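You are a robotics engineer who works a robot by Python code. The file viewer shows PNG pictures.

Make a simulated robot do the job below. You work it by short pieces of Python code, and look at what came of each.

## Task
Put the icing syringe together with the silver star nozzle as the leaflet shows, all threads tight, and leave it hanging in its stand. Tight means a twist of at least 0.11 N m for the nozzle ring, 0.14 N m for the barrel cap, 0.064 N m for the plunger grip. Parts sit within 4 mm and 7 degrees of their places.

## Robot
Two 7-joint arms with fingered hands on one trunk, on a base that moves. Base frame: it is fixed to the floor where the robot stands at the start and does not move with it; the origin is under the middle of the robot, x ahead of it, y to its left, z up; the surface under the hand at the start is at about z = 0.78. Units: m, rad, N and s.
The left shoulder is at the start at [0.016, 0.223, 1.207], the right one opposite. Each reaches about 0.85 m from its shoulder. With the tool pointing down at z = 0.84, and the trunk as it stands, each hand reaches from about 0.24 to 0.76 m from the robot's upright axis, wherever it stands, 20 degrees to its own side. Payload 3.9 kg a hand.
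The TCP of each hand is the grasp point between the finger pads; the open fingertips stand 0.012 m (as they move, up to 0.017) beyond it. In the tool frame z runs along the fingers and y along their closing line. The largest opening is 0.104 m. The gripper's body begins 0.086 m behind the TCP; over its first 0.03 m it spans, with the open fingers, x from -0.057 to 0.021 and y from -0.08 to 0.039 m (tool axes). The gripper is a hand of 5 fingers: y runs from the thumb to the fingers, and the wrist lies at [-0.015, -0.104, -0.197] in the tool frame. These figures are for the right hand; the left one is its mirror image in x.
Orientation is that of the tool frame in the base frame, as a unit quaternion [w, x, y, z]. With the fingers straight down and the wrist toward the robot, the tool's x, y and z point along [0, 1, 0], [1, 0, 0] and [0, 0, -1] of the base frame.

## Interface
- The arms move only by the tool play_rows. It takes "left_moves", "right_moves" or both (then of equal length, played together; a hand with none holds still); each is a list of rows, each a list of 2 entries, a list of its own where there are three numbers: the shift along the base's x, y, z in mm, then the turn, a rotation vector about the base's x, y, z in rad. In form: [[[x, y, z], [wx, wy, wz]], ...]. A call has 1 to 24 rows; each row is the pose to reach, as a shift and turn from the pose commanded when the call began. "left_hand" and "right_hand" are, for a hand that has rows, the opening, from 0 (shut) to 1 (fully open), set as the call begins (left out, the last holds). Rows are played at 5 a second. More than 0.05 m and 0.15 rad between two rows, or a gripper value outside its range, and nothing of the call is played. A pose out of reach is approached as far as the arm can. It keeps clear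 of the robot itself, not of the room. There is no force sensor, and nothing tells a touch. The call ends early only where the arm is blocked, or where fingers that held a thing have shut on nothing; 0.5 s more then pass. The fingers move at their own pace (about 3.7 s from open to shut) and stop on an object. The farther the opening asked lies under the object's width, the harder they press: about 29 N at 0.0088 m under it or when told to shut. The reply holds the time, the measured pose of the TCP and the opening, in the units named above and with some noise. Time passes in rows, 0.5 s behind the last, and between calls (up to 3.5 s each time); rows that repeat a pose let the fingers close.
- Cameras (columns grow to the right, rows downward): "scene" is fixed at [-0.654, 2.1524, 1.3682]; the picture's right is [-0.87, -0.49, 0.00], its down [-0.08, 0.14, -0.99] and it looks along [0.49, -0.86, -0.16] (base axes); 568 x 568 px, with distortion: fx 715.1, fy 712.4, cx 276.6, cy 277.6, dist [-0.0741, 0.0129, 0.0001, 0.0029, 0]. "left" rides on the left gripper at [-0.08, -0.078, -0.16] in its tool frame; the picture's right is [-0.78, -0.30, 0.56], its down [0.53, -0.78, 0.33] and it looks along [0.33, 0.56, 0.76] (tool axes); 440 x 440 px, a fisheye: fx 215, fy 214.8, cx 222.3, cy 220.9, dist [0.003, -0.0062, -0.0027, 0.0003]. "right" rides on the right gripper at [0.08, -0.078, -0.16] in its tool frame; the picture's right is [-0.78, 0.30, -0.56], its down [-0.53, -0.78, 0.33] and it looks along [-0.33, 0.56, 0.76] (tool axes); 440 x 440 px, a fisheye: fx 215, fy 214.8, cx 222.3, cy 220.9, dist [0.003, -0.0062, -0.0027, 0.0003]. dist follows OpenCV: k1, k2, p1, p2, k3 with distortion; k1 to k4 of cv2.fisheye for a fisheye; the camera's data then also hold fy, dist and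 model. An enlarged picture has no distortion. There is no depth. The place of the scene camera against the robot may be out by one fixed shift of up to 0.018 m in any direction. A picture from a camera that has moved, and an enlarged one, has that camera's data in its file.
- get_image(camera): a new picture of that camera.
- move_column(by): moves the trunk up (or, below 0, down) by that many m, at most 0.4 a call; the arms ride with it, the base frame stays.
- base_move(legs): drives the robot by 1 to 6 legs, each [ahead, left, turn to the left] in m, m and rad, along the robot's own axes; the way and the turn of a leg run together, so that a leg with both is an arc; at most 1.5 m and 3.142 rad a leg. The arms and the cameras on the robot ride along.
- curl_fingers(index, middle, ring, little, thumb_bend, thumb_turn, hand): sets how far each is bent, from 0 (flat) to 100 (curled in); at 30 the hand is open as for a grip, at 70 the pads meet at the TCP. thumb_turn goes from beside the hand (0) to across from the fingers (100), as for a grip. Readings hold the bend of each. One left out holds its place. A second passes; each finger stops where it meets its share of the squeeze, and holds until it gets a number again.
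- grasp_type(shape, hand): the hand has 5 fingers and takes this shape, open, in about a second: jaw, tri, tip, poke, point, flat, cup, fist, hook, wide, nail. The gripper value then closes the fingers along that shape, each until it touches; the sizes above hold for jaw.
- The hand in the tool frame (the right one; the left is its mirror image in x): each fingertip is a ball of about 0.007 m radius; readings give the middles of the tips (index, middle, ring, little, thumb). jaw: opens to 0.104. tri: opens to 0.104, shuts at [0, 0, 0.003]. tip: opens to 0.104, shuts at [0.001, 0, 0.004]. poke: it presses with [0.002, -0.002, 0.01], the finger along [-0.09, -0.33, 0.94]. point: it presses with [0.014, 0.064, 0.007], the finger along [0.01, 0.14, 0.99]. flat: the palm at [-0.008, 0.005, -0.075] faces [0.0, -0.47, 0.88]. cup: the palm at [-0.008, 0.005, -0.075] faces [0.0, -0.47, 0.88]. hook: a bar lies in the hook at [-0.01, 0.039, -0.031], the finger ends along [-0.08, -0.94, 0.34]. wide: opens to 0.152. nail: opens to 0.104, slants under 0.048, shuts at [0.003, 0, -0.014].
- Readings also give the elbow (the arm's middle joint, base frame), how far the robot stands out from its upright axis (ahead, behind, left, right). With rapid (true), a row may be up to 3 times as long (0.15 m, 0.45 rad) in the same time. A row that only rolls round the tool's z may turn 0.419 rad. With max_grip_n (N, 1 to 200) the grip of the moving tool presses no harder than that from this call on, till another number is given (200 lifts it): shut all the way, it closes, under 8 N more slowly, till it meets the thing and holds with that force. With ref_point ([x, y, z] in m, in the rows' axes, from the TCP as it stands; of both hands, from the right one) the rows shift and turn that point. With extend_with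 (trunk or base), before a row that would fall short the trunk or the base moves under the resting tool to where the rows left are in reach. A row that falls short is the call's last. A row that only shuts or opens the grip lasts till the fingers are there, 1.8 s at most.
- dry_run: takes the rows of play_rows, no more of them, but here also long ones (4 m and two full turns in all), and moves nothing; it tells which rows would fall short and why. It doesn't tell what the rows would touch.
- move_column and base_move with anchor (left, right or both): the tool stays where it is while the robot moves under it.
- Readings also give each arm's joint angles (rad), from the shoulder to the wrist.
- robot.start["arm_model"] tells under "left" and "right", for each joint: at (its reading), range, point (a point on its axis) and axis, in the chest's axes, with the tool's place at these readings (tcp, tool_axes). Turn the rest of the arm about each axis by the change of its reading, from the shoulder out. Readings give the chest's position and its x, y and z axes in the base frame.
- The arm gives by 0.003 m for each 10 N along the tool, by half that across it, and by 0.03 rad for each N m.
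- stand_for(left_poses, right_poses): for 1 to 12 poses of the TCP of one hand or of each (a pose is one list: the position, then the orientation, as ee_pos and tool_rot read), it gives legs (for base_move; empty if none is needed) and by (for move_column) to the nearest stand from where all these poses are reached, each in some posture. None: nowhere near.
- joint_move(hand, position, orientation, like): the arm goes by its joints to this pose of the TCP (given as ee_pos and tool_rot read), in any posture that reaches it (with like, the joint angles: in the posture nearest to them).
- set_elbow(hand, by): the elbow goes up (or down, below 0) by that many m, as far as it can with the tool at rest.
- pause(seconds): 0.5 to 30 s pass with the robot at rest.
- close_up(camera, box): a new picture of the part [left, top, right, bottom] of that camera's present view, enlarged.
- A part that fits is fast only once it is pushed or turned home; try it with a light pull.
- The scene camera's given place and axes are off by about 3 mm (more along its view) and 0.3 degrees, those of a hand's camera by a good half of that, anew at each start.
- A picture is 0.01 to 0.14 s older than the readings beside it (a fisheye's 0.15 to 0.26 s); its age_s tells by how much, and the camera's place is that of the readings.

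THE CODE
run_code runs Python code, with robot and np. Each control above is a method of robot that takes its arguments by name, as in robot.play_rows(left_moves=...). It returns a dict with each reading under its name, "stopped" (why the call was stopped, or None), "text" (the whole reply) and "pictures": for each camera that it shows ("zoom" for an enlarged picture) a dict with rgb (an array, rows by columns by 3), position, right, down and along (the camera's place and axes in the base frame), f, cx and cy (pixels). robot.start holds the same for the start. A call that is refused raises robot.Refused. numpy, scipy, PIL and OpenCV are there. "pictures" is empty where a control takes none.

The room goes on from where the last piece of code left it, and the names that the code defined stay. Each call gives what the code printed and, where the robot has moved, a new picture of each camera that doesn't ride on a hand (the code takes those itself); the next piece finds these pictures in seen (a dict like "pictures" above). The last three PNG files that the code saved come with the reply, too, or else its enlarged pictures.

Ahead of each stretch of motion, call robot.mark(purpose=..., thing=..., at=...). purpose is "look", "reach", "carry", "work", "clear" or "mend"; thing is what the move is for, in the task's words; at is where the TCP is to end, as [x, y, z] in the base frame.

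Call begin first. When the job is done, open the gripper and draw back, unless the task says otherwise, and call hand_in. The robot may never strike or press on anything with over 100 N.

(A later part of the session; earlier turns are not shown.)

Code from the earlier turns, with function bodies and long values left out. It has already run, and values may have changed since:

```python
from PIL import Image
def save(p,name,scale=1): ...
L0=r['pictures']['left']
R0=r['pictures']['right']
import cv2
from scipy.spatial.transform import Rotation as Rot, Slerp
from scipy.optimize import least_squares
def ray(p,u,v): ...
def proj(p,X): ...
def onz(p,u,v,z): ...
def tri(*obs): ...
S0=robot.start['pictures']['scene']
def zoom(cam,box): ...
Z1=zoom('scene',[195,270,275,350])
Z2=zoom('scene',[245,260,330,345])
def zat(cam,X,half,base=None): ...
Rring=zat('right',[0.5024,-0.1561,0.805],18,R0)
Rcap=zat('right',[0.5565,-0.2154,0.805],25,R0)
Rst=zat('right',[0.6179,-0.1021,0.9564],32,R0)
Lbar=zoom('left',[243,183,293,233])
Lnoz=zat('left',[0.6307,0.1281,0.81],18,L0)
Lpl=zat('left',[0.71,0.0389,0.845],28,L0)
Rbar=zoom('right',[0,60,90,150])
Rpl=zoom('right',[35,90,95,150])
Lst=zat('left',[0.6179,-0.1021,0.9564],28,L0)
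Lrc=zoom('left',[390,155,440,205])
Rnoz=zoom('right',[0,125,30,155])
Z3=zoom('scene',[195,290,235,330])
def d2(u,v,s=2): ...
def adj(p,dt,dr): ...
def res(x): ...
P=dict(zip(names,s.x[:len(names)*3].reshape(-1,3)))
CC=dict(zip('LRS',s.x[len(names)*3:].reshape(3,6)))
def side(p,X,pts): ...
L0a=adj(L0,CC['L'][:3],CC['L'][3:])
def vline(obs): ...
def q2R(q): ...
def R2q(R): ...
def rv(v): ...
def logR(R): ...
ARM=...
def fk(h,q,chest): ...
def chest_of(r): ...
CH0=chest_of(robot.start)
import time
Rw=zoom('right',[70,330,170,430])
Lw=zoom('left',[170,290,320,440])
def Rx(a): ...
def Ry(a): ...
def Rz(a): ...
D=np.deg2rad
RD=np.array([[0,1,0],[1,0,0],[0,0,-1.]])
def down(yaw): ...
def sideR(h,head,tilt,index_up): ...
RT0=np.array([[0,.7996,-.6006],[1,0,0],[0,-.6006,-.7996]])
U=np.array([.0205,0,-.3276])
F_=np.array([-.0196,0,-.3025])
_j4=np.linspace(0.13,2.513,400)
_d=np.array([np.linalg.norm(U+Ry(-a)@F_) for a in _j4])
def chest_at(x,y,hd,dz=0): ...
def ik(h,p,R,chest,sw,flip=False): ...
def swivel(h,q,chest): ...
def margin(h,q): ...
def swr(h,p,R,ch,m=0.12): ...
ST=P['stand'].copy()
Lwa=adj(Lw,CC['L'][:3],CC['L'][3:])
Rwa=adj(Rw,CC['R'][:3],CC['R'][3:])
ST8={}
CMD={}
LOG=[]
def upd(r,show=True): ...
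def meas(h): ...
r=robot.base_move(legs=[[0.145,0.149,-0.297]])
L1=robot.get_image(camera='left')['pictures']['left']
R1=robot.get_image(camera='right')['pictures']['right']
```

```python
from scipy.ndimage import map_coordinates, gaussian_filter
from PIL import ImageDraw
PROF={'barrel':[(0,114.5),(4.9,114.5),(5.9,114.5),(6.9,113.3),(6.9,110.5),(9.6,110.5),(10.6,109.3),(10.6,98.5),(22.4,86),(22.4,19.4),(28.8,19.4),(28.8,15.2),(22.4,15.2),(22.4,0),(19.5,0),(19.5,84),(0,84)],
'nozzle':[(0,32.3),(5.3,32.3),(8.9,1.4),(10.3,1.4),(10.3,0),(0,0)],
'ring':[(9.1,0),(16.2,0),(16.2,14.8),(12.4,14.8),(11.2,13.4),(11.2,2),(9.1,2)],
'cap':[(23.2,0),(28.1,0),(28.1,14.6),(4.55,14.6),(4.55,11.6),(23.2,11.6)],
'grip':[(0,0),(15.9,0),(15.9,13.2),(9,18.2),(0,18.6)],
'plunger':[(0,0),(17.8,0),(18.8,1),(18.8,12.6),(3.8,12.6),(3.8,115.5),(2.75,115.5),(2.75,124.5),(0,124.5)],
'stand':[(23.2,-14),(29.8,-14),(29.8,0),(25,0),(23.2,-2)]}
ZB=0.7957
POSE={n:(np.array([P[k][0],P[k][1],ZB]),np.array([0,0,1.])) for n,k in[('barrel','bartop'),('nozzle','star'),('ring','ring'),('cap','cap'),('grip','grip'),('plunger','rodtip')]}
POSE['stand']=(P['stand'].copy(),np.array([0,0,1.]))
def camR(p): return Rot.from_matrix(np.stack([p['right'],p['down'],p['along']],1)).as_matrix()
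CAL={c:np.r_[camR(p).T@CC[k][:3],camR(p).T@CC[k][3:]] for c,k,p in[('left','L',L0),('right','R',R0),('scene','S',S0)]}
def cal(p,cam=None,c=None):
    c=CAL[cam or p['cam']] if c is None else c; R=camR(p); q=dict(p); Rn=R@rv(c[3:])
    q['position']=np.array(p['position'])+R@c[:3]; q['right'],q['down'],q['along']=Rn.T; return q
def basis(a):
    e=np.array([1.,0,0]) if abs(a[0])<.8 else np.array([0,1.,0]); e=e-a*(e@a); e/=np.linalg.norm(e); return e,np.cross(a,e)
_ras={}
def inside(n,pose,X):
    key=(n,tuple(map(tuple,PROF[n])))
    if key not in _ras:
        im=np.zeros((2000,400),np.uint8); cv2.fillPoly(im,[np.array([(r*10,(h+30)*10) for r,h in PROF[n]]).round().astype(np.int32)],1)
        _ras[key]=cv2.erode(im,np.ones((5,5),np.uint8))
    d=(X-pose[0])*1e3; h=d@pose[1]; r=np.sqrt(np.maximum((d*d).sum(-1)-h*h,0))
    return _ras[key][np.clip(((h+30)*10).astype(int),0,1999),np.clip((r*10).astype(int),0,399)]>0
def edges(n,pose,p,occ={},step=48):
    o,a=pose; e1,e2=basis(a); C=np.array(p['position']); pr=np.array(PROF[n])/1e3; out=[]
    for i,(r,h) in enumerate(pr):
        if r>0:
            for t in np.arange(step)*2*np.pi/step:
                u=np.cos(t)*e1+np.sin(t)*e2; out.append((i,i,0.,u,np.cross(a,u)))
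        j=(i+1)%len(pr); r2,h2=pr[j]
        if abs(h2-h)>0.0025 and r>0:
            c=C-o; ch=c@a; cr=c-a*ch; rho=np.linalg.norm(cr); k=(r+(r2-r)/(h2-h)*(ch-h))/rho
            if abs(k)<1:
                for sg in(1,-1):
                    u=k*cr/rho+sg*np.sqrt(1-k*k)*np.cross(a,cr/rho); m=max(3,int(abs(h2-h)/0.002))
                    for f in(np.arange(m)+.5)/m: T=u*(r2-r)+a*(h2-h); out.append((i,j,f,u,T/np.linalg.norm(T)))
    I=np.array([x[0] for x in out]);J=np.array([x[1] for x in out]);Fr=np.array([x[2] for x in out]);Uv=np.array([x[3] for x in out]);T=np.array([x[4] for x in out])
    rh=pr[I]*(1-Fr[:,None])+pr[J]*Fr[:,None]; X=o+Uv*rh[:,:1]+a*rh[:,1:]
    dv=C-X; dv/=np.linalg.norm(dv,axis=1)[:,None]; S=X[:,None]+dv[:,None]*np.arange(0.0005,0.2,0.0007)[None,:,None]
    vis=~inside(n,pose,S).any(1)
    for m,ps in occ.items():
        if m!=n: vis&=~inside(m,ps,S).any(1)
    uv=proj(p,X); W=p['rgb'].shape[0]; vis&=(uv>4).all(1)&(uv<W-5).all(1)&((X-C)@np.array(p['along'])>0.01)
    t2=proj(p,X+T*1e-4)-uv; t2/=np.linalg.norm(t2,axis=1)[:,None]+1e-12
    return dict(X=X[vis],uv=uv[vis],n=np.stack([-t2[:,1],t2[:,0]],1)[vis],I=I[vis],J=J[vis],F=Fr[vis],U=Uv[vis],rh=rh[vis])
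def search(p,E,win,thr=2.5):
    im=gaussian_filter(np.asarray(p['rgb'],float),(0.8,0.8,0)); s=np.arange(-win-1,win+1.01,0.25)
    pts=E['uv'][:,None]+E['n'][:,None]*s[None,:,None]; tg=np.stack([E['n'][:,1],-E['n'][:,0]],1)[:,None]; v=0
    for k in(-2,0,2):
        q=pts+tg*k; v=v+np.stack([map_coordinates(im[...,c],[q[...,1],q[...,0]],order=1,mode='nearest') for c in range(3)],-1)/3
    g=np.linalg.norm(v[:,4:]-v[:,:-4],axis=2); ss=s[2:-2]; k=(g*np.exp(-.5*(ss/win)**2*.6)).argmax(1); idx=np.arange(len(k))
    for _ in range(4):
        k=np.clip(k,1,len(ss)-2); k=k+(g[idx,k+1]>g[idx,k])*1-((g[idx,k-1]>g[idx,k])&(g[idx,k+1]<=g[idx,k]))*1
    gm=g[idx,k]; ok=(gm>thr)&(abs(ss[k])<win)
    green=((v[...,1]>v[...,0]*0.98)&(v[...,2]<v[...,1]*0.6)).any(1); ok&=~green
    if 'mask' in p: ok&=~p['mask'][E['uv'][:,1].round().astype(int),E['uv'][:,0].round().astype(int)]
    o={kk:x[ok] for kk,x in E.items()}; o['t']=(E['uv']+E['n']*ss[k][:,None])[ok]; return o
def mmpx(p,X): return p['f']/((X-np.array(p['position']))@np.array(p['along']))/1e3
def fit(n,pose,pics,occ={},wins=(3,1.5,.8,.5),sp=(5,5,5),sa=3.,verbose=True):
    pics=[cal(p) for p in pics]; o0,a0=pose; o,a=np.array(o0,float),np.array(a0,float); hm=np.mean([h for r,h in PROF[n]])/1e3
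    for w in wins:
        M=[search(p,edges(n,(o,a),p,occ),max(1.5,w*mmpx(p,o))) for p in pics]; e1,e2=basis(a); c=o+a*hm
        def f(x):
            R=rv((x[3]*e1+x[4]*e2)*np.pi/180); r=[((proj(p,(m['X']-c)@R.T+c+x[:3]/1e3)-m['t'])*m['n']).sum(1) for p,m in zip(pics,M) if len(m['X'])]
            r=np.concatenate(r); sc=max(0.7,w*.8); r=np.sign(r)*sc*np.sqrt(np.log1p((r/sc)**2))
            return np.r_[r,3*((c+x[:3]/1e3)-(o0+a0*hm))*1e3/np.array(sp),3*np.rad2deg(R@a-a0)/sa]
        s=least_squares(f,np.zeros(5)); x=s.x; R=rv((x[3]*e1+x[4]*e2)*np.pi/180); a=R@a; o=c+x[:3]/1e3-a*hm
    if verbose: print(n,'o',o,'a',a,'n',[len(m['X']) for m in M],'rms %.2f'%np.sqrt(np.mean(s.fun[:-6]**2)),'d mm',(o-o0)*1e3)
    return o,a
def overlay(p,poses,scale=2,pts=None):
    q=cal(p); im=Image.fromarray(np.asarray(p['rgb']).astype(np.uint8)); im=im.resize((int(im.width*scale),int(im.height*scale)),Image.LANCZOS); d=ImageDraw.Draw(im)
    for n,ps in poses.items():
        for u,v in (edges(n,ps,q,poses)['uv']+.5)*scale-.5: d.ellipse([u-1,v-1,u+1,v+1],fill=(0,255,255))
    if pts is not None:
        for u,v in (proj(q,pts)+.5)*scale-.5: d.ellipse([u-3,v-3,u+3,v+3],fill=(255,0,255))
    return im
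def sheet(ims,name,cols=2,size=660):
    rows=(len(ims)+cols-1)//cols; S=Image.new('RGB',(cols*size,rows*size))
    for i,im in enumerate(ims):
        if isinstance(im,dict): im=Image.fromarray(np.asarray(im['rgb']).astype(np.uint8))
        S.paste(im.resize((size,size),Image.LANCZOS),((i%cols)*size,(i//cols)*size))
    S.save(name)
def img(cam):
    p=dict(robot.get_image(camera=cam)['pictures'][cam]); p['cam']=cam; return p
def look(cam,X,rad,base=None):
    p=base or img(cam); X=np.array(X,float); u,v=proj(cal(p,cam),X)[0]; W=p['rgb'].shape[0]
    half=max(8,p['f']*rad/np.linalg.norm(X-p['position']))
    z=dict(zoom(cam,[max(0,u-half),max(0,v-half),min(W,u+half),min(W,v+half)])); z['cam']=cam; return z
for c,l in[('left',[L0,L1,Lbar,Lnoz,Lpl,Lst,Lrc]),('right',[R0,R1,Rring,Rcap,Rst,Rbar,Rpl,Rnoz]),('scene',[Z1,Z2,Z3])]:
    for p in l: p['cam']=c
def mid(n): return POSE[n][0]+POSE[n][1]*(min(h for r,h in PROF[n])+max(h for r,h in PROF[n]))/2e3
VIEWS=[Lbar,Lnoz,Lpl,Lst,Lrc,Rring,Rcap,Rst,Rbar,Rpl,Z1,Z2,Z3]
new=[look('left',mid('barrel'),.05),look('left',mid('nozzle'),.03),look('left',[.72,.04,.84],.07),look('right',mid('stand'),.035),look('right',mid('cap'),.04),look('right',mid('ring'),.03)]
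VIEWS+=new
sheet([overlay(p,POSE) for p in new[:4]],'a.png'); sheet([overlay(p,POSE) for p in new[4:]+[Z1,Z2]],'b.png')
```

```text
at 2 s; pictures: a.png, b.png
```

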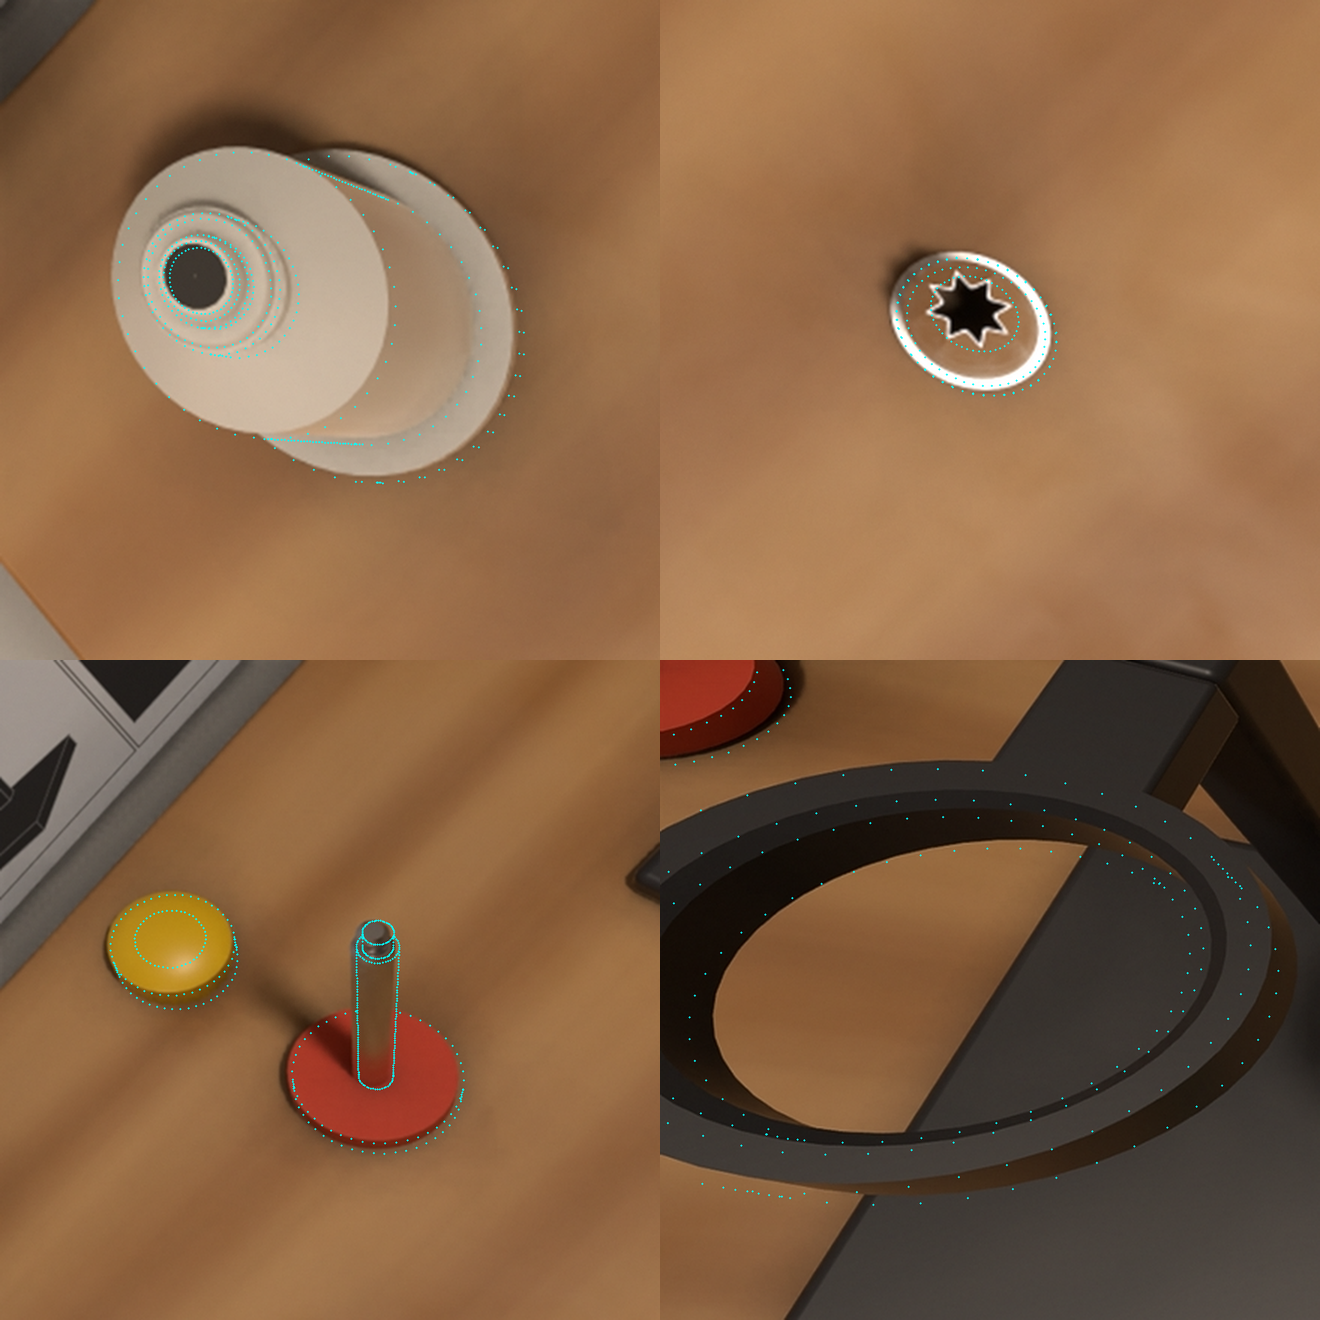

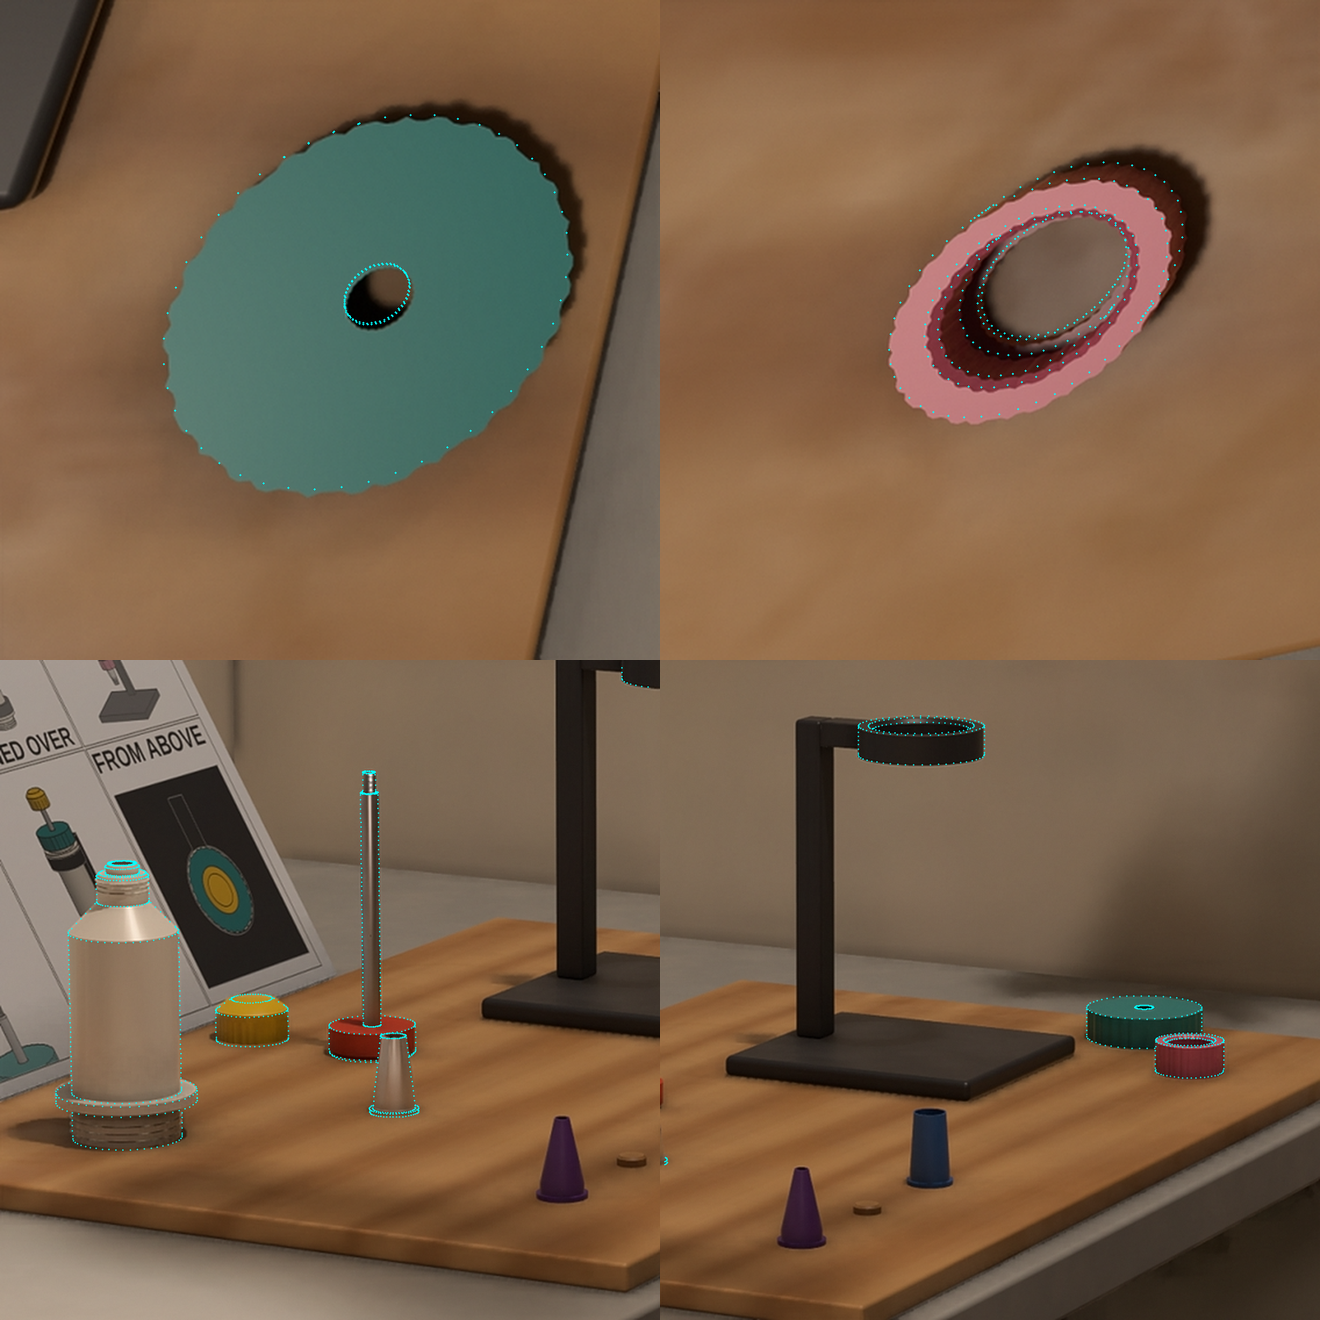

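```python
from scipy.interpolate import PchipInterpolator
from scipy.spatial.transform import RotationSpline
def pathfn(ps):
    L=[0]
    for (p0,R0_),(p1,R1_) in zip(ps[:-1],ps[1:]): L.append(L[-1]+max(np.linalg.norm(np.array(p1)-p0)/.04,np.linalg.norm(logR(R1_@R0_.T))/.13,1e-3)**.8)
    L=np.array(L)/L[-1]; fp=PchipInterpolator(L,np.array([p for p,R in ps],float)); fr=Slerp(L,Rot.from_matrix([R for p,R in ps]))
    return lambda s:(fp(s),fr(float(np.clip(s,0,1))).as_matrix())
def ease(n):
    w=np.ones(n)
    if n>=3: w[0]=.55; w[-1]=.4
    if n>=7: w[1]=.85; w[-2]=.75
    return np.cumsum(w)/w.sum()
def sample(starts,ways,v=.035,w=.135,n=None):
    fs={h:pathfn([starts[h]]+list(ways[h])) for h in ways}
    for m in range(n or 1,200):
        seq={h:[fs[h](s) for s in ease(m)] for h in fs}; ok=True
        for h in fs:
            q=[starts[h]]+seq[h]
            for a,b in zip(q[:-1],q[1:]):
                if np.linalg.norm(b[0]-a[0])>v or np.linalg.norm(logR(b[1]@a[1].T))>w: ok=False
        if ok: return seq
def rows_of(st,seq): return [[[round(float(x),2) for x in (p-st[0])*1e3],[round(float(x),5) for x in logR(R@st[1].T)]] for p,R in seq]
def play(seq,st,dry=False,show=True,**kw):
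    n=len(next(iter(seq.values()))); k=int(np.ceil(n/24))
    if dry:
        idx=sorted(set(np.linspace(0,n-1,min(n,24)).round().astype(int)))
        r=robot.dry_run(**{h+'_moves':rows_of(st[h],[seq[h][i] for i in idx]) for h in seq}); print(n,'rows:',r['text']); return r
    st=dict(st)
    for part in np.array_split(np.arange(n),k):
        r=robot.play_rows(**{h+'_moves':rows_of(st[h],[seq[h][i] for i in part]) for h in seq},**kw); kw={}
        for h in seq: st[h]=CMD[h]=seq[h][part[-1]]
        upd(r,show)
        if r.get('stopped'): break
    if show:
        for h in seq: m=meas(h); print('  %s err mm'%h,((m[0]-CMD[h][0])*1e3).round(1),'deg',np.rad2deg(logR(m[1]@CMD[h][1].T)).round(2),'rows',n)
    return r
def go(left=None,right=None,v=.035,w=.135,n=None,dry=False,show=True,**kw):
    ways={h:[(np.array(p,float),R) for p,R in x] for h,x in(('left',left),('right',right)) if x is not None}
    st={h:CMD[h] for h in ways}
    return play(sample(st,ways,v,w,n),st,dry,show,**kw)
def tips(h): p,R=meas(h); return np.array(ST8[h+'_fingertips'])@R.T+p
for h in('left','right'): CMD[h]=meas(h)
HD=-16.6
B=POSE['barrel'][0]
RH=sideR('right',HD+90,0,True); LH=sideR('left',HD-90,0,True)
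H=np.array([0.60,-0.03,1.085]); Rwait=H-RH[:,2]*0.055
fR=pathfn([CMD['right'],(Rwait,RH)])
go(left=[([B[0],B[1],.873],down(HD))],right=[(Rwait,RH)],dry=True)
r=robot.grasp_type(shape='tri',hand='left'); upd(r,False)
r=robot.grasp_type(shape='tri',hand='right'); upd(r,False); print(r['text'])
r=go(left=[([B[0],B[1],.95],down(HD))],right=[fR(.6)],left_hand=.68,right_hand=.68); print(r['text']); print(r['pictures'].keys())
L2=img('left');R2=img('right'); sheet([overlay(L2,POSE),overlay(R2,POSE)],'a.png',size=800)
```

```text
14 rows: every row is in reach
left fingertips at the last pose, as now bent (base frame): [[0.753, 0.198, 0.871], [0.759, 0.214, 0.87], [0.765, 0.23, 0.874], [0.767, 0.245, 0.893], [0.643, 0.237, 0.872]]
right fingertips at the last pose, as now bent (base frame): [[0.641, -0.095, 1.092], [0.642, -0.095, 1.075], [0.641, -0.098, 1.058], [0.633, -0.116, 1.043], [0.528, -0.063, 1.086]]
t: 4.1
left_ee_pos: [0.7059, 0.2036, 1.1355]
left_tool_rot: [0.0, 0.802, 0.598, 0.0]
left_grip_width: 0.102
left_shape: tri
left_bend: [31.0, 30.0, 95.0, 96.0, 30.0, 97.0]
left_fingertips: [[-0.0083, 0.0574, 0.004], [0.0089, 0.0596, 0.0039], [0.025, -0.0076, -0.0546], [0.0362, -0.0081, -0.0604], [-0.0001, -0.0602, 0.0017]]
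left_joint angles: [1.292, 0.77, -0.726, 1.909, 0.995, -1.826, 0.782]
left_elbow: [0.5306, 0.474, 1.1479]
right_ee_pos: [0.6281, -0.299, 1.015]
right_tool_rot: [-0.001, 0.802, 0.598, 0.0]
right_grip_width: 0.1024
right_shape: tri
right_bend: [31.0, 30.0, 94.0, 93.0, 30.0, 97.0]
right_fingertips: [[0.008, 0.0585, 0.003], [-0.0095, 0.0589, 0.004], [-0.0251, -0.0082, -0.0533], [-0.0368, -0.0089, -0.0569], [-0.0003, -0.0606, 0.002]]
right_joint angles: [0.826, 0.447, -0.246, 1.686, 0.476, -1.726, 0.274]
right_elbow: [0.2928, -0.2919, 1.0154]
trunk travel left (down, up): [-0.321, 0.07]
robot x, y, heading: [0.1624, 0.1265, -0.294]
stands out: [0.642, 0.354, 0.522, 0.431]
chest position: [0.1423, 0.1312, 1.2069]
chest axes: [[0.958, -0.2859, -0.0209], [0.2859, 0.9583, -0.0002], [0.0201, -0.0058, 0.9998]]
L [0.6998, 0.2203, 0.9519] w 0.072 q [0.836, 0.904, -0.806, 2.014, 0.728, -1.433, 0.843] el [0.472, 0.5257, 1.0672] sw 65
R [0.6037, -0.1677, 1.0576] w 0.0722 q [0.546, 0.232, 0.145, 1.906, 0.969, -1.588, 0.634] el [0.2629, -0.2213, 0.9427] sw 7
  left err mm [-0.7  0.4  1.9] deg [0.   0.   0.02] rows 9
  right err mm [2.  1.5 0.4] deg [ 0.06  0.09 -0.16] rows 9
t: 7.2
left_ee_pos: [0.6998, 0.2203, 0.9519]
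left_tool_rot: [0.0, 0.802, 0.598, 0.0]
left_grip_width: 0.072
left_shape: tri
left_bend: [43.0, 43.0, 95.0, 96.0, 42.0, 99.0]
left_fingertips: [[-0.0086, 0.0421, 0.0042], [0.0084, 0.0418, 0.0041], [0.025, -0.0076, -0.0546], [0.0362, -0.0076, -0.0615], [0.0004, -0.0452, 0.0028]]
left_joint angles: [0.836, 0.904, -0.806, 2.014, 0.728, -1.433, 0.843]
left_elbow: [0.472, 0.5257, 1.0672]
right_ee_pos: [0.6037, -0.1677, 1.0576]
right_tool_rot: [-0.272, 0.715, 0.531, 0.364]
right_grip_width: 0.0722
right_shape: tri
right_bend: [43.0, 43.0, 95.0, 96.0, 42.0, 99.0]
right_fingertips: [[0.0089, 0.0416, 0.0037], [-0.0093, 0.0414, 0.0039], [-0.0253, -0.0065, -0.0551], [-0.0361, -0.0083, -0.0612], [-0.0009, -0.0446, 0.0033]]
right_joint angles: [0.546, 0.232, 0.145, 1.906, 0.969, -1.588, 0.634]
right_elbow: [0.2629, -0.2213, 0.9427]
left joints allow a turn about the tool's z of: [3.665, -2.094]
right joints allow a turn about the tool's z of: [2.618, -3.142]
trunk travel left (down, up): [-0.321, 0.07]
robot x, y, heading: [0.1624, 0.1265, -0.294]
stands out: [0.576, 0.354, 0.551, 0.377]
chest position: [0.1417, 0.1316, 1.2075]
chest axes: [[0.9581, -0.2859, -0.0204], [0.2859, 0.9583, -0.0005], [0.0197, -0.0054, 0.9998]]
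dict_keys([])
at 7 s; pictures: scene, a.png
```

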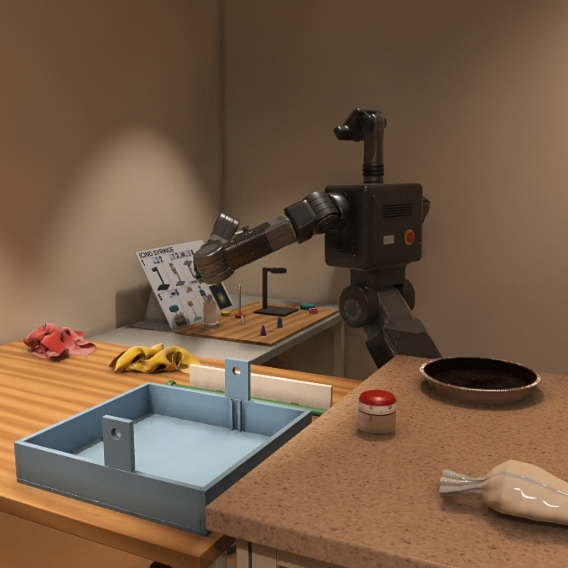

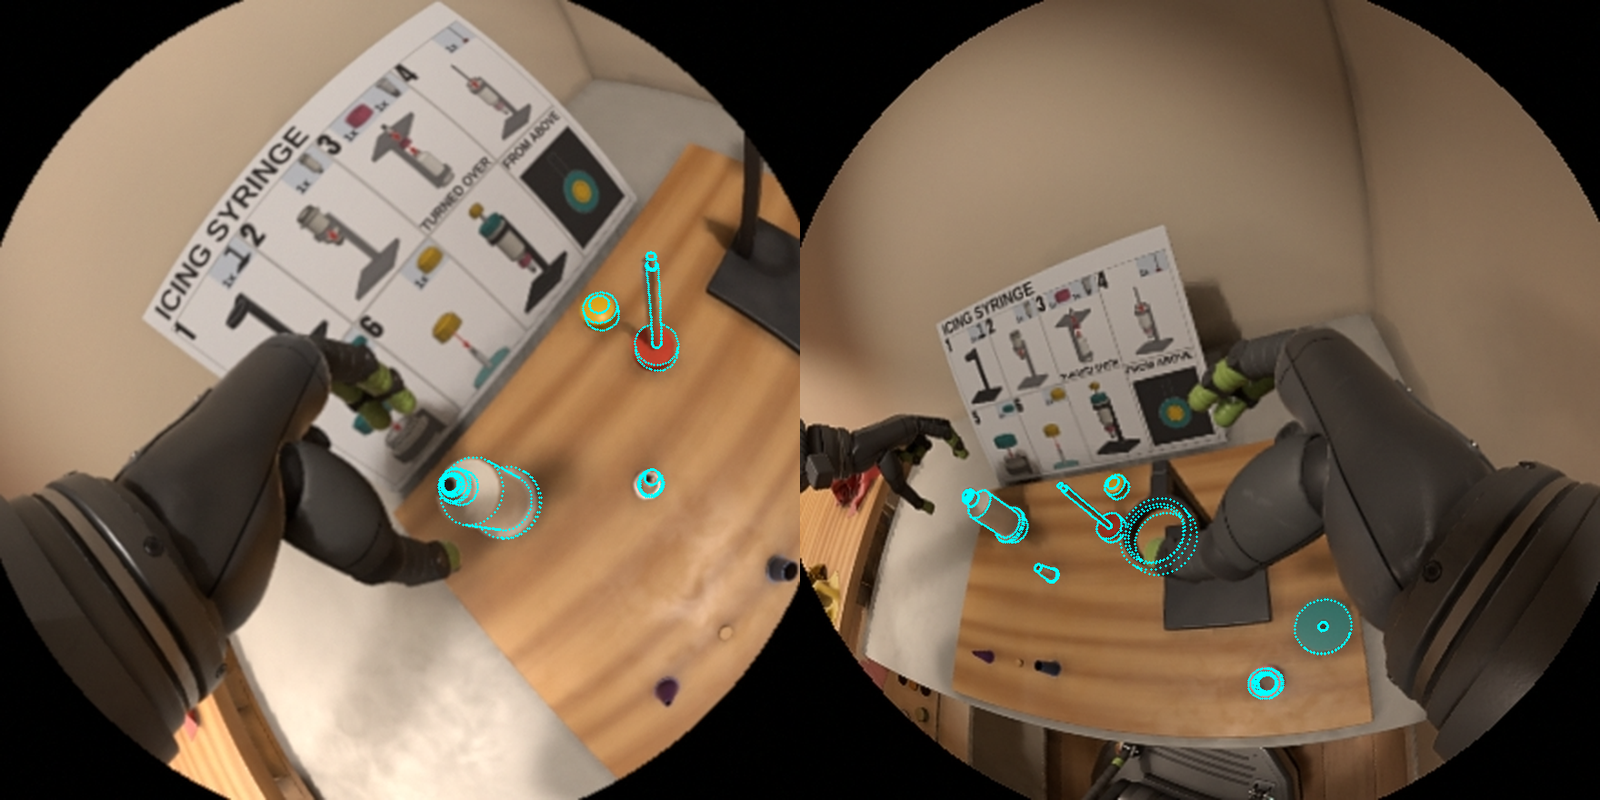

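```python
new=[look('left',mid('barrel'),.05),look('left',mid('nozzle'),.03),look('left',[.72,.04,.85],.07),look('right',mid('barrel'),.06),look('right',[.72,.04,.85],.055),look('right',mid('nozzle'),.035),look('right',mid('cap'),.04),look('right',mid('ring'),.03)]
VIEWS+=new
def bundle(views,parts,wins=(2,1.2,.8,.6),prof=True):
    global ZB
    cams=['left','right','scene']; P0={n:np.array(PROF[n],float) for n in parts}
    for w in wins:
        M=[]
        for p in views:
            q=cal(p)
            for n in parts:
                if n not in p.get('only',parts): continue
                if (POSE[n][0]-q['position'])@q['along']<.03: continue
                E=edges(n,POSE[n],q,POSE,step=36)
                if len(E['X'])<25: continue
                m=search(q,E,max(1.5,w*mmpx(q,POSE[n][0])),thr=4)
                if len(m['X'])>10: M.append((p,n,m))
        off={};k=19
        for n in parts: off[n]=k; k+=3+2*len(PROF[n])
        keys=sorted({(p['cam'],tuple(p['position'])) for p in views if p['cam']!='scene'}); ko={kk:k+6*i for i,kk in enumerate(keys)}; k+=6*len(keys)
        def f(x):
            r=[];Q={}
            for p,n,m in M:
                if id(p) not in Q:
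                    i=cams.index(p['cam']); c=CAL[p['cam']]+x[6*i:6*i+6]/1e3; kk=(p['cam'],tuple(p['position']))
                    if kk in ko: c=c+x[ko[kk]:ko[kk]+6]/1e3
                    Q[id(p)]=cal(p,c=c)
                o=off[n]; d=x[o:o+3].copy()
                if n!='stand': d[2]=x[18]
                dp=x[o+3:o+3+2*len(PROF[n])].reshape(-1,2); drh=dp[m['I']]*(1-m['F'][:,None])+dp[m['J']]*m['F'][:,None]
                X=m['X']+(d+m['U']*drh[:,:1]+POSE[n][1]*drh[:,1:])/1e3
                r.append(((proj(Q[id(p)],X)-m['t'])*m['n']).sum(1))
            r=np.concatenate(r); sc=max(.8,w); r=np.sign(r)*sc*np.sqrt(np.log1p((r/sc)**2))/3; pr=[]
            for i,c in enumerate(cams): pr.append((CAL[c]*1e3+x[6*i:6*i+6])/(np.array([1.5]*3+[3]*3) if c!='scene' else np.array([12]*3+[5]*3)))
            for n in parts: o=off[n]; pr.append((np.array(PROF[n]).ravel()+x[o+3:o+3+2*len(PROF[n])]-P0[n].ravel())/(.3 if prof and w<1 else .02)); pr.append(x[o:o+3]/20)
            for kk in ko: pr.append(x[ko[kk]:ko[kk]+6]/np.array([.2]*3+[.4]*3))
            return np.r_[r,np.concatenate(pr)]
        s=least_squares(f,np.zeros(k),max_nfev=6); x=s.x
        for i,c in enumerate(cams): CAL[c]=CAL[c]+x[6*i:6*i+6]/1e3
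        ZB+=x[18]/1e3
        for n in parts:
            o=off[n]; d=x[o:o+3].copy()
            if n!='stand': d[2]=x[18]
            POSE[n]=(POSE[n][0]+d/1e3,POSE[n][1]); pf=np.array(PROF[n],float); z=pf[:,0]==0; pf+=x[o+3:o+3+2*len(pf)].reshape(-1,2); pf[z,0]=0; PROF[n]=[tuple(map(float,a)) for a in pf.round(2)]
        N=sum(len(m['X']) for p,n,m in M); print(w,N,'rms',np.sqrt(np.mean(s.fun[:N]**2))*3)
    for kk in ko: print(kk[0],np.array(kk[1]),x[ko[kk]:ko[kk]+6].round(2))
    for c in cams: print(c,CAL[c]*1e3)
    for n in parts: print(n,POSE[n][0],PROF[n])
t0=time.time(); bundle(VIEWS,list(POSE)); print(time.time()-t0)
sheet([overlay(p,POSE) for p in new[:4]],'a.png'); sheet([overlay(p,POSE) for p in new[4:]],'b.png')
```

```text
2 7261 rms 1.430098849502519
1.2 7267 rms 0.8494497895545963
0.8 7040 rms 0.5646444868935766
0.6 6780 rms 0.5103938927061762
left [0.4184 0.1504 1.2969] [-0.12  0.05 -0.12 -0.07 -0.07 -0.04]
left [0.6011 0.1663 1.1121] [ 0.1  -0.13  0.01  0.14  0.12 -0.09]
left [0.6079 0.1495 1.2979] [ 0.    0.04  0.12 -0.12 -0.03  0.14]
right [ 0.4901 -0.1922  1.1758] [ 0.06  0.02 -0.15  0.07  0.05 -0.09]
right [ 0.507  -0.2246  1.2173] [-0.04  0.15 -0.03 -0.19 -0.06 -0.09]
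right [ 0.5783 -0.2     1.1776] [-0.03 -0.14  0.16  0.12  0.03  0.23]
left [-0.8302 -2.393   0.638  -2.8437  1.6413  0.9015]
right [-0.1957  1.4663 -0.9025  0.1313  1.0257  2.745 ]
scene [-6.5504  6.0293 -2.1672 -3.9856  1.7706  2.0779]
barrel [0.7025 0.2201 0.7945] [(0.0, 114.5), (4.84, 114.43), (5.56, 114.42), (6.88, 113.28), (6.94, 110.37), (9.8, 110.36), (10.57, 109.33), (10.55, 98.36), (22.45, 86.22), (22.47, 19.41), (28.85, 19.35), (28.74, 15.21), (22.38, 15.2), (22.32, 0.23), (19.5, -0.0), (19.5, 84.0), (0.0, 84.0)]
nozzle [0.6297 0.1289 0.7945] [(0.0, 32.3), (5.26, 32.21), (8.88, 1.39), (10.33, 1.67), (10.38, 0.07), (0.0, 0.0)]
ring [ 0.5019 -0.1571  0.7945] [(9.21, 0.0), (16.31, -0.04), (16.27, 14.79), (12.27, 14.86), (11.07, 13.43), (11.1, 2.07), (9.17, 2.08)]
cap [ 0.5561 -0.2165  0.7945] [(23.2, 0.0), (28.18, -0.02), (28.1, 14.62), (4.54, 14.65), (4.61, 11.66), (23.2, 11.6)]
grip [0.7593 0.0406 0.7945] [(0.0, 0.0), (15.76, 0.17), (15.92, 13.25), (9.03, 18.09), (0.0, 18.6)]
plunger [0.6973 0.0396 0.7945] [(0.0, -0.0), (17.93, -0.05), (18.73, 0.91), (18.83, 12.42), (3.99, 12.46), (3.91, 115.54), (2.73, 115.57), (2.76, 124.31), (0.0, 124.5)]
stand [ 0.6183 -0.1022  0.9601] [(23.26, -13.95), (29.83, -14.02), (29.88, -0.07), (25.18, 0.1), (23.27, -2.06)]
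41.41705083847046
at 7 s; pictures: a.png, b.png
```

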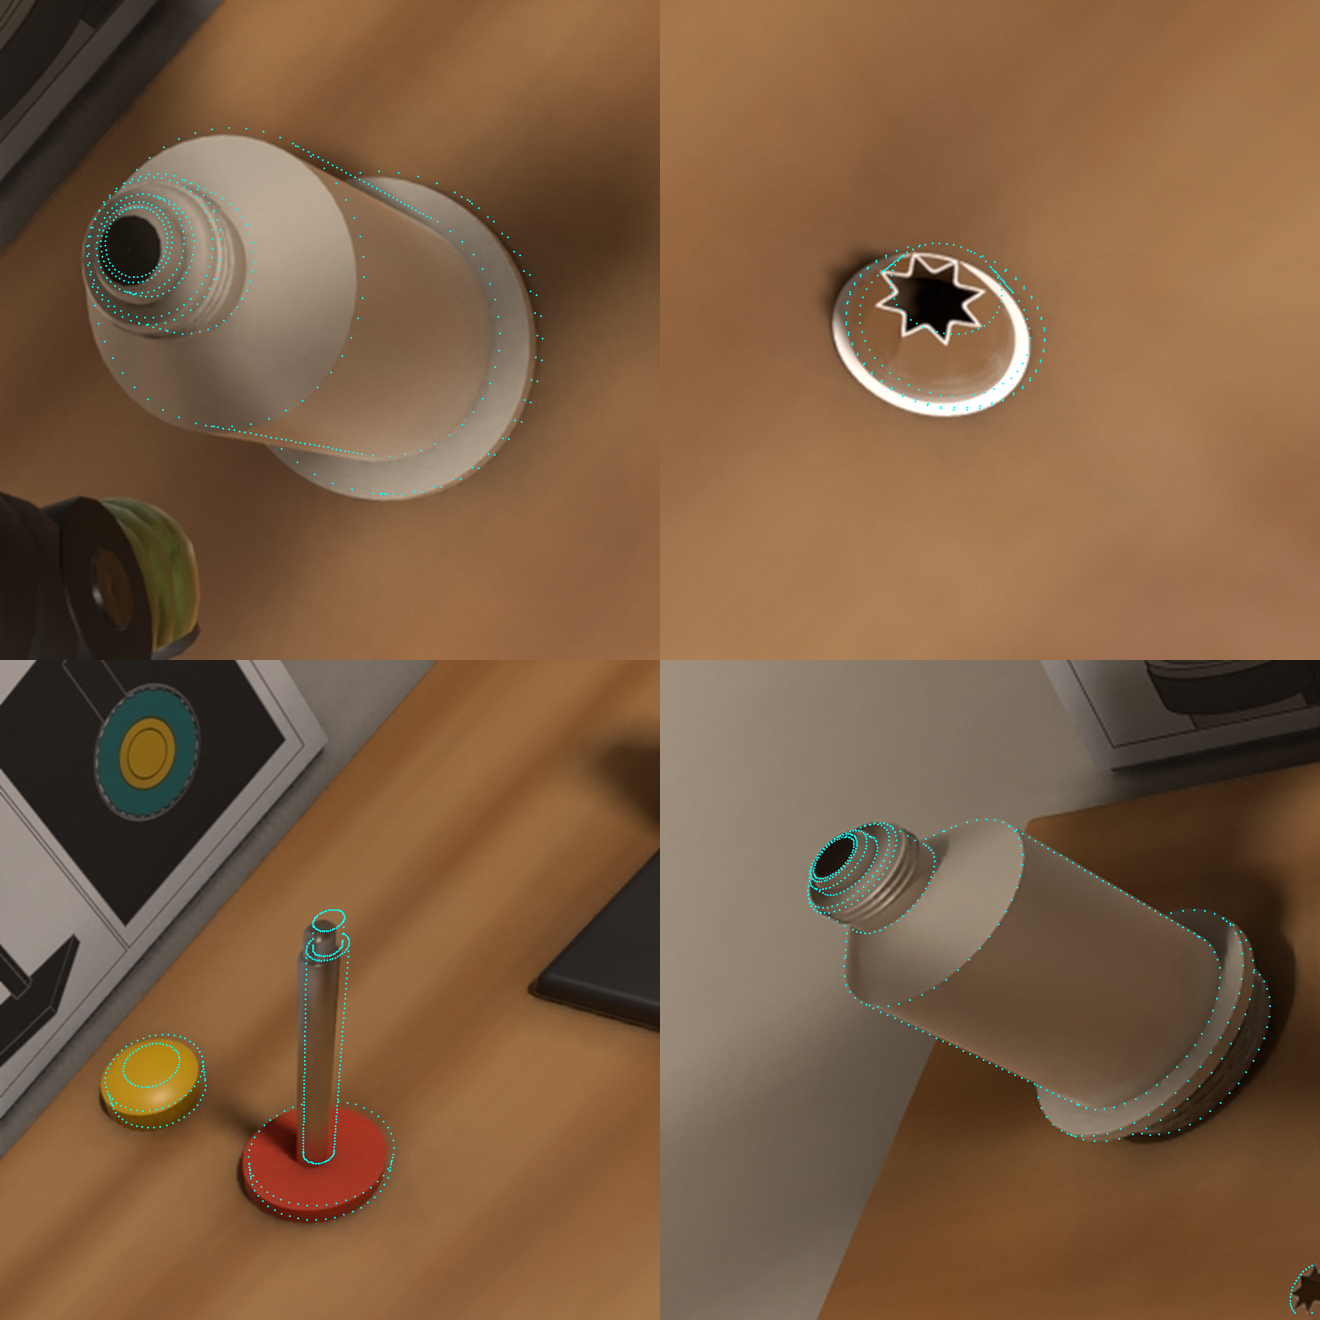

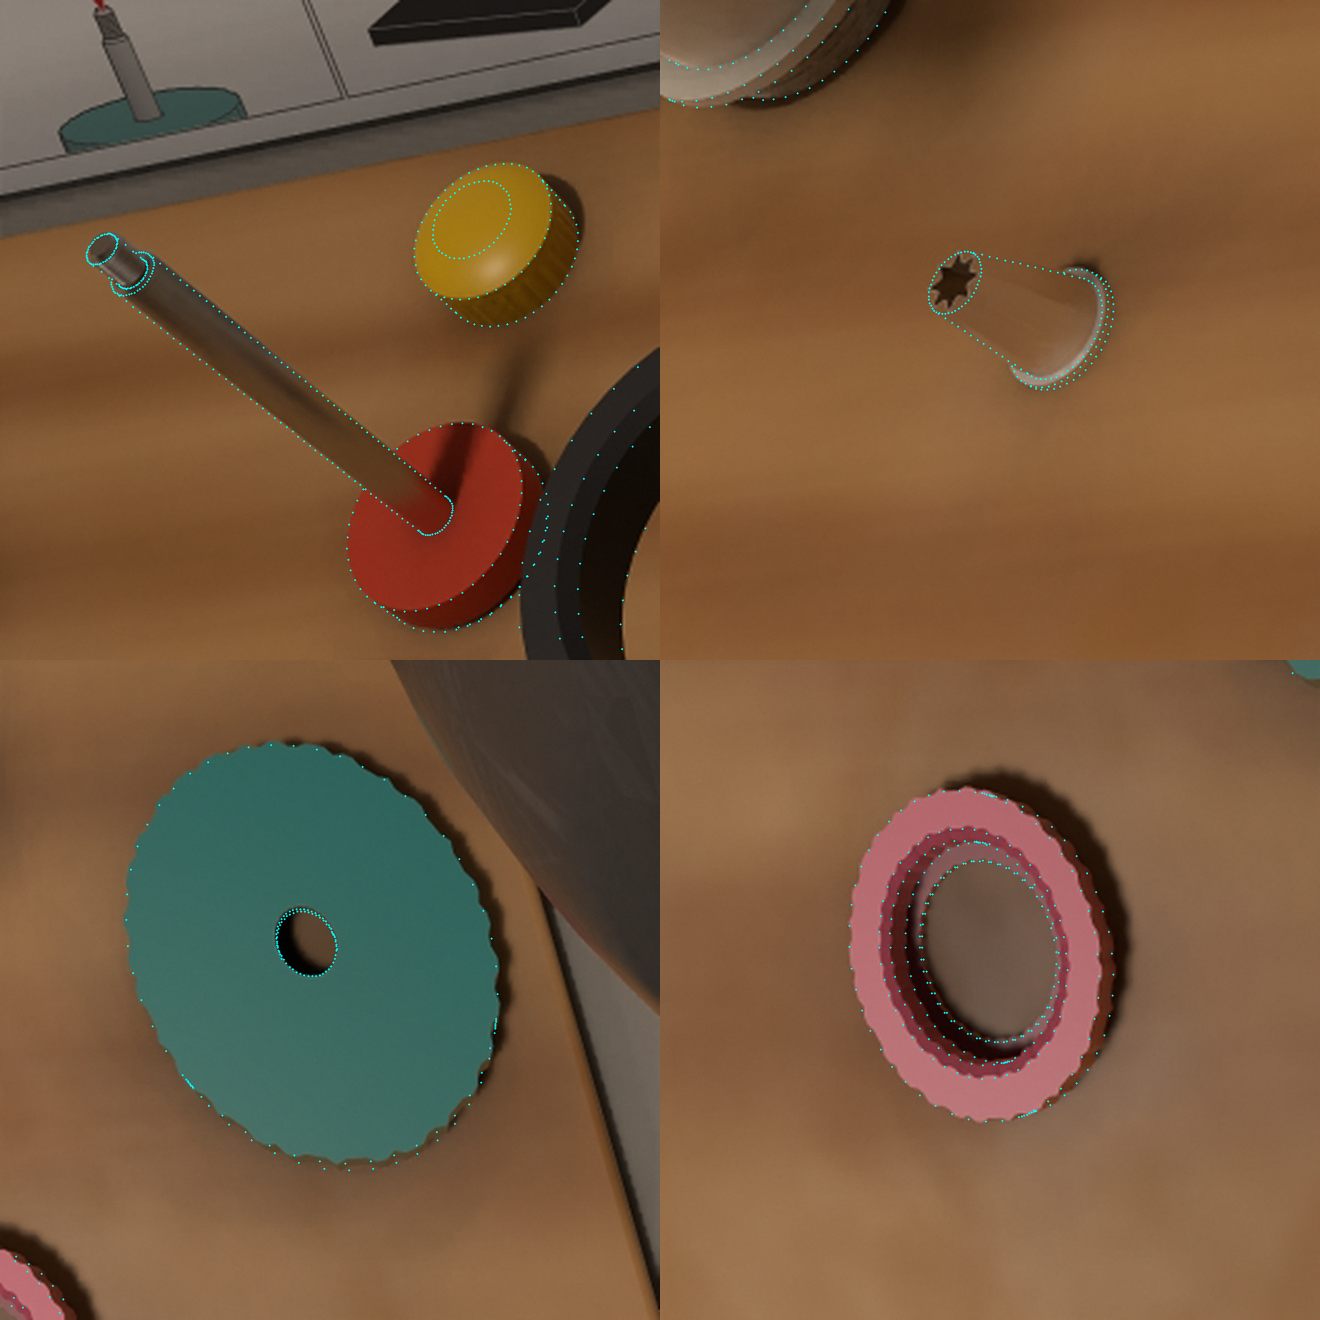

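```python
print(L2['position'],img('left')['position'],R2['position'],img('right')['position'],L1['position'],R1['position'])
def station_fit(views,parts,wins=(4,3,2,1,.6),rot=.5):
    x=np.zeros(6); cam=views[0]['cam']
    for w in wins:
        M=[]
        for p in views:
            q=cal(p,c=CAL[cam]+x/1e3)
            for n in parts:
                if (POSE[n][0]-q['position'])@q['along']<.03: continue
                E=edges(n,POSE[n],q,POSE,step=36)
                if len(E['X'])<25: continue
                m=search(q,E,max(1.5,w*mmpx(q,POSE[n][0])),thr=4)
                if len(m['X'])>10: M.append((p,m))
        def f(x):
            r=np.concatenate([((proj(cal(p,c=CAL[cam]+x/1e3),m['X'])-m['t'])*m['n']).sum(1) for p,m in M]); sc=max(.8,w); r=np.sign(r)*sc*np.sqrt(np.log1p((r/sc)**2))/3
            return np.r_[r,x/np.array([3]*3+[rot]*3)]
        s=least_squares(f,x); x=s.x
    R=camR(views[0]); print(cam,views[0]['position'],'world dt',R@x[:3],'dr',R@x[3:],'rms',np.sqrt(np.mean(s.fun[:-6]**2))*3); return x
keys=[]
for p in VIEWS:
    k=(p['cam'],tuple(p['position']))
    if k not in keys: keys.append(k)
for k in keys: station_fit([p for p in VIEWS if (p['cam'],tuple(p['position']))==k],list(POSE))
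for p,h,pos,q in[(L0,'left',robot.start['left_ee_pos'],robot.start['left_tool_rot']),(L1,'left',LOG[1]['left_ee_pos'],LOG[1]['left_tool_rot']),(L2,'left',ST8['left_ee_pos'],ST8['left_tool_rot']),(R0,'right',robot.start['right_ee_pos'],robot.start['right_tool_rot']),(R1,'right',LOG[1]['right_ee_pos'],LOG[1]['right_tool_rot']),(R2,'right',ST8['right_ee_pos'],ST8['right_tool_rot'])]:
    R=q2R(q); print(h,(p['position']-pos)@R*1e3,logR(R.T@camR(p)))
```

```text
[0.6011 0.1663 1.1121] [0.6011 0.1663 1.1121] [ 0.507  -0.2246  1.2173] [ 0.507  -0.2246  1.2173] [0.6079 0.1495 1.2979] [ 0.5783 -0.2     1.1776]
left [0.4184 0.1504 1.2969] world dt [-0.1529  0.1863  0.3193] dr [ 0.0259 -0.042   0.0291] rms 0.42697703477003124
right [ 0.4901 -0.1922  1.1758] world dt [-0.1621 -0.0352  0.2919] dr [-0.1211 -0.1381  0.0685] rms 0.43603102472293975
scene [-0.654   2.1524  1.3682] world dt [ 0.0508  0.0414 -0.0063] dr [ 0.0037 -0.0116 -0.03  ] rms 0.4797573525207309
left [0.6079 0.1495 1.2979] world dt [ 0.1736  0.1561 -0.5768] dr [ 0.0021  0.2619 -0.1241] rms 0.44679582407371043
right [ 0.5783 -0.2     1.1776] world dt [ 0.7186  0.318  -1.6631] dr [-0.3286 -0.1656  0.3007] rms 0.5797425485234748
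left [0.6011 0.1663 1.1121] world dt [-0.5526 -1.807   1.1996] dr [ 0.1596  0.0903 -0.5597] rms 0.5031422446714984
right [ 0.507  -0.2246  1.2173] world dt [-0.3288  0.1165 -0.1811] dr [-0.0932 -0.2464  0.1795] rms 0.5524457672338886
left [ -80.      -79.4546 -160.5759] [-0.6746 -0.6749 -2.5055]
left [ -79.6249  -78.5435 -161.5   ] [-0.6723 -0.6711 -2.5064]
left [ -79.9205  -79.1859 -160.2   ] [-0.6725 -0.6708 -2.5071]
right [  80.      -75.7543 -160.4863] [-0.6751  0.6731  2.5067]
right [  80.9798  -75.8572 -161.982 ] [-0.6758  0.671   2.5081]
right [  80.8351  -76.6085 -160.2792] [-0.6744  0.6739  2.5045]
at 7 s; pictures: none, as the robot has not moved
```

```python
r=robot.pause(seconds=0.5); upd(r); print(r['t'],r['chest position'],r['robot x, y, heading'])
nl=[look('left',mid('barrel'),.05),look('left',mid('nozzle'),.03),look('left',[.72,.04,.85],.07)]
nr=[look('right',mid('barrel'),.06),look('right',[.72,.04,.85],.055),look('right',mid('cap'),.04),look('right',mid('ring'),.03)]
station_fit(nl,list(POSE)); station_fit(nr,list(POSE))
for h,p in(('left',nl[0]),('right',nr[0])):
    pos,R=meas(h); print(h,(p['position']-pos)@R*1e3,logR(R.T@camR(p)),'cmd',CMD[h][0])
for l in LOG:
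    print(l['t'],[((fk(h,l[h+'_joint angles'],chest_of(l))[0]-l[h+'_ee_pos'])*1e3).round(1) for h in('left','right')],l['left_ee_pos'],l['right_ee_pos'])
```

```text
L [0.7, 0.2204, 0.952] w 0.072 q [0.836, 0.904, -0.806, 2.014, 0.73, -1.433, 0.843] el [0.472, 0.5257, 1.0672] sw 65
R [0.6038, -0.1676, 1.0576] w 0.0722 q [0.546, 0.232, 0.145, 1.906, 0.969, -1.588, 0.634] el [0.2629, -0.2213, 0.9427] sw 7
7.7 [0.1417, 0.1316, 1.2075] [0.1624, 0.1265, -0.294]
left [0.6013 0.1664 1.1123] world dt [-0.638  -1.3716  1.3526] dr [ 0.1709  0.1548 -0.4643] rms 0.5061204239523077
right [ 0.5071 -0.2245  1.2173] world dt [-0.4122  0.1508 -0.2946] dr [-0.1525 -0.2129  0.3065] rms 0.5296323534992482
left [ -79.9205  -79.1859 -160.3   ] [-0.6726 -0.6711 -2.5072] cmd [0.7005 0.2199 0.95  ]
right [  80.8351  -76.6085 -160.2792] [-0.6744  0.6736  2.5045] cmd [ 0.6017 -0.1692  1.0572]
0.0 [array([-2.5,  0.3,  0.4]), array([-1.4,  0.3,  0.1])] [0.4974, 0.2304, 1.1361] [0.5654, -0.2722, 1.0151]
2.3 [array([-2.3,  0.2,  2.2]), array([-1.1,  1.3,  2. ])] [0.7059, 0.2034, 1.1364] [0.6277, -0.299, 1.0154]
3.2 [array([-1.1,  0.5,  2.9]), array([-1. ,  1.1,  1.9])] [0.7058, 0.2036, 1.1355] [0.6282, -0.299, 1.015]
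4.1 [array([-1.5,  0.1,  2.8]), array([-1.3,  1.1,  1.7])] [0.7059, 0.2036, 1.1355] [0.6281, -0.299, 1.015]
7.2 [array([-2.1, -1.2,  2.1]), array([-2.7, -0.2,  3. ])] [0.6998, 0.2203, 0.9519] [0.6037, -0.1677, 1.0576]
7.7 [array([-2.7, -1.5,  1.8]), array([-2.8, -0.3,  3. ])] [0.7, 0.2204, 0.952] [0.6038, -0.1676, 1.0576]
at 8 s; pictures: scene, 089_zoom.png, 091_zoom.png, 093_zoom.png
```

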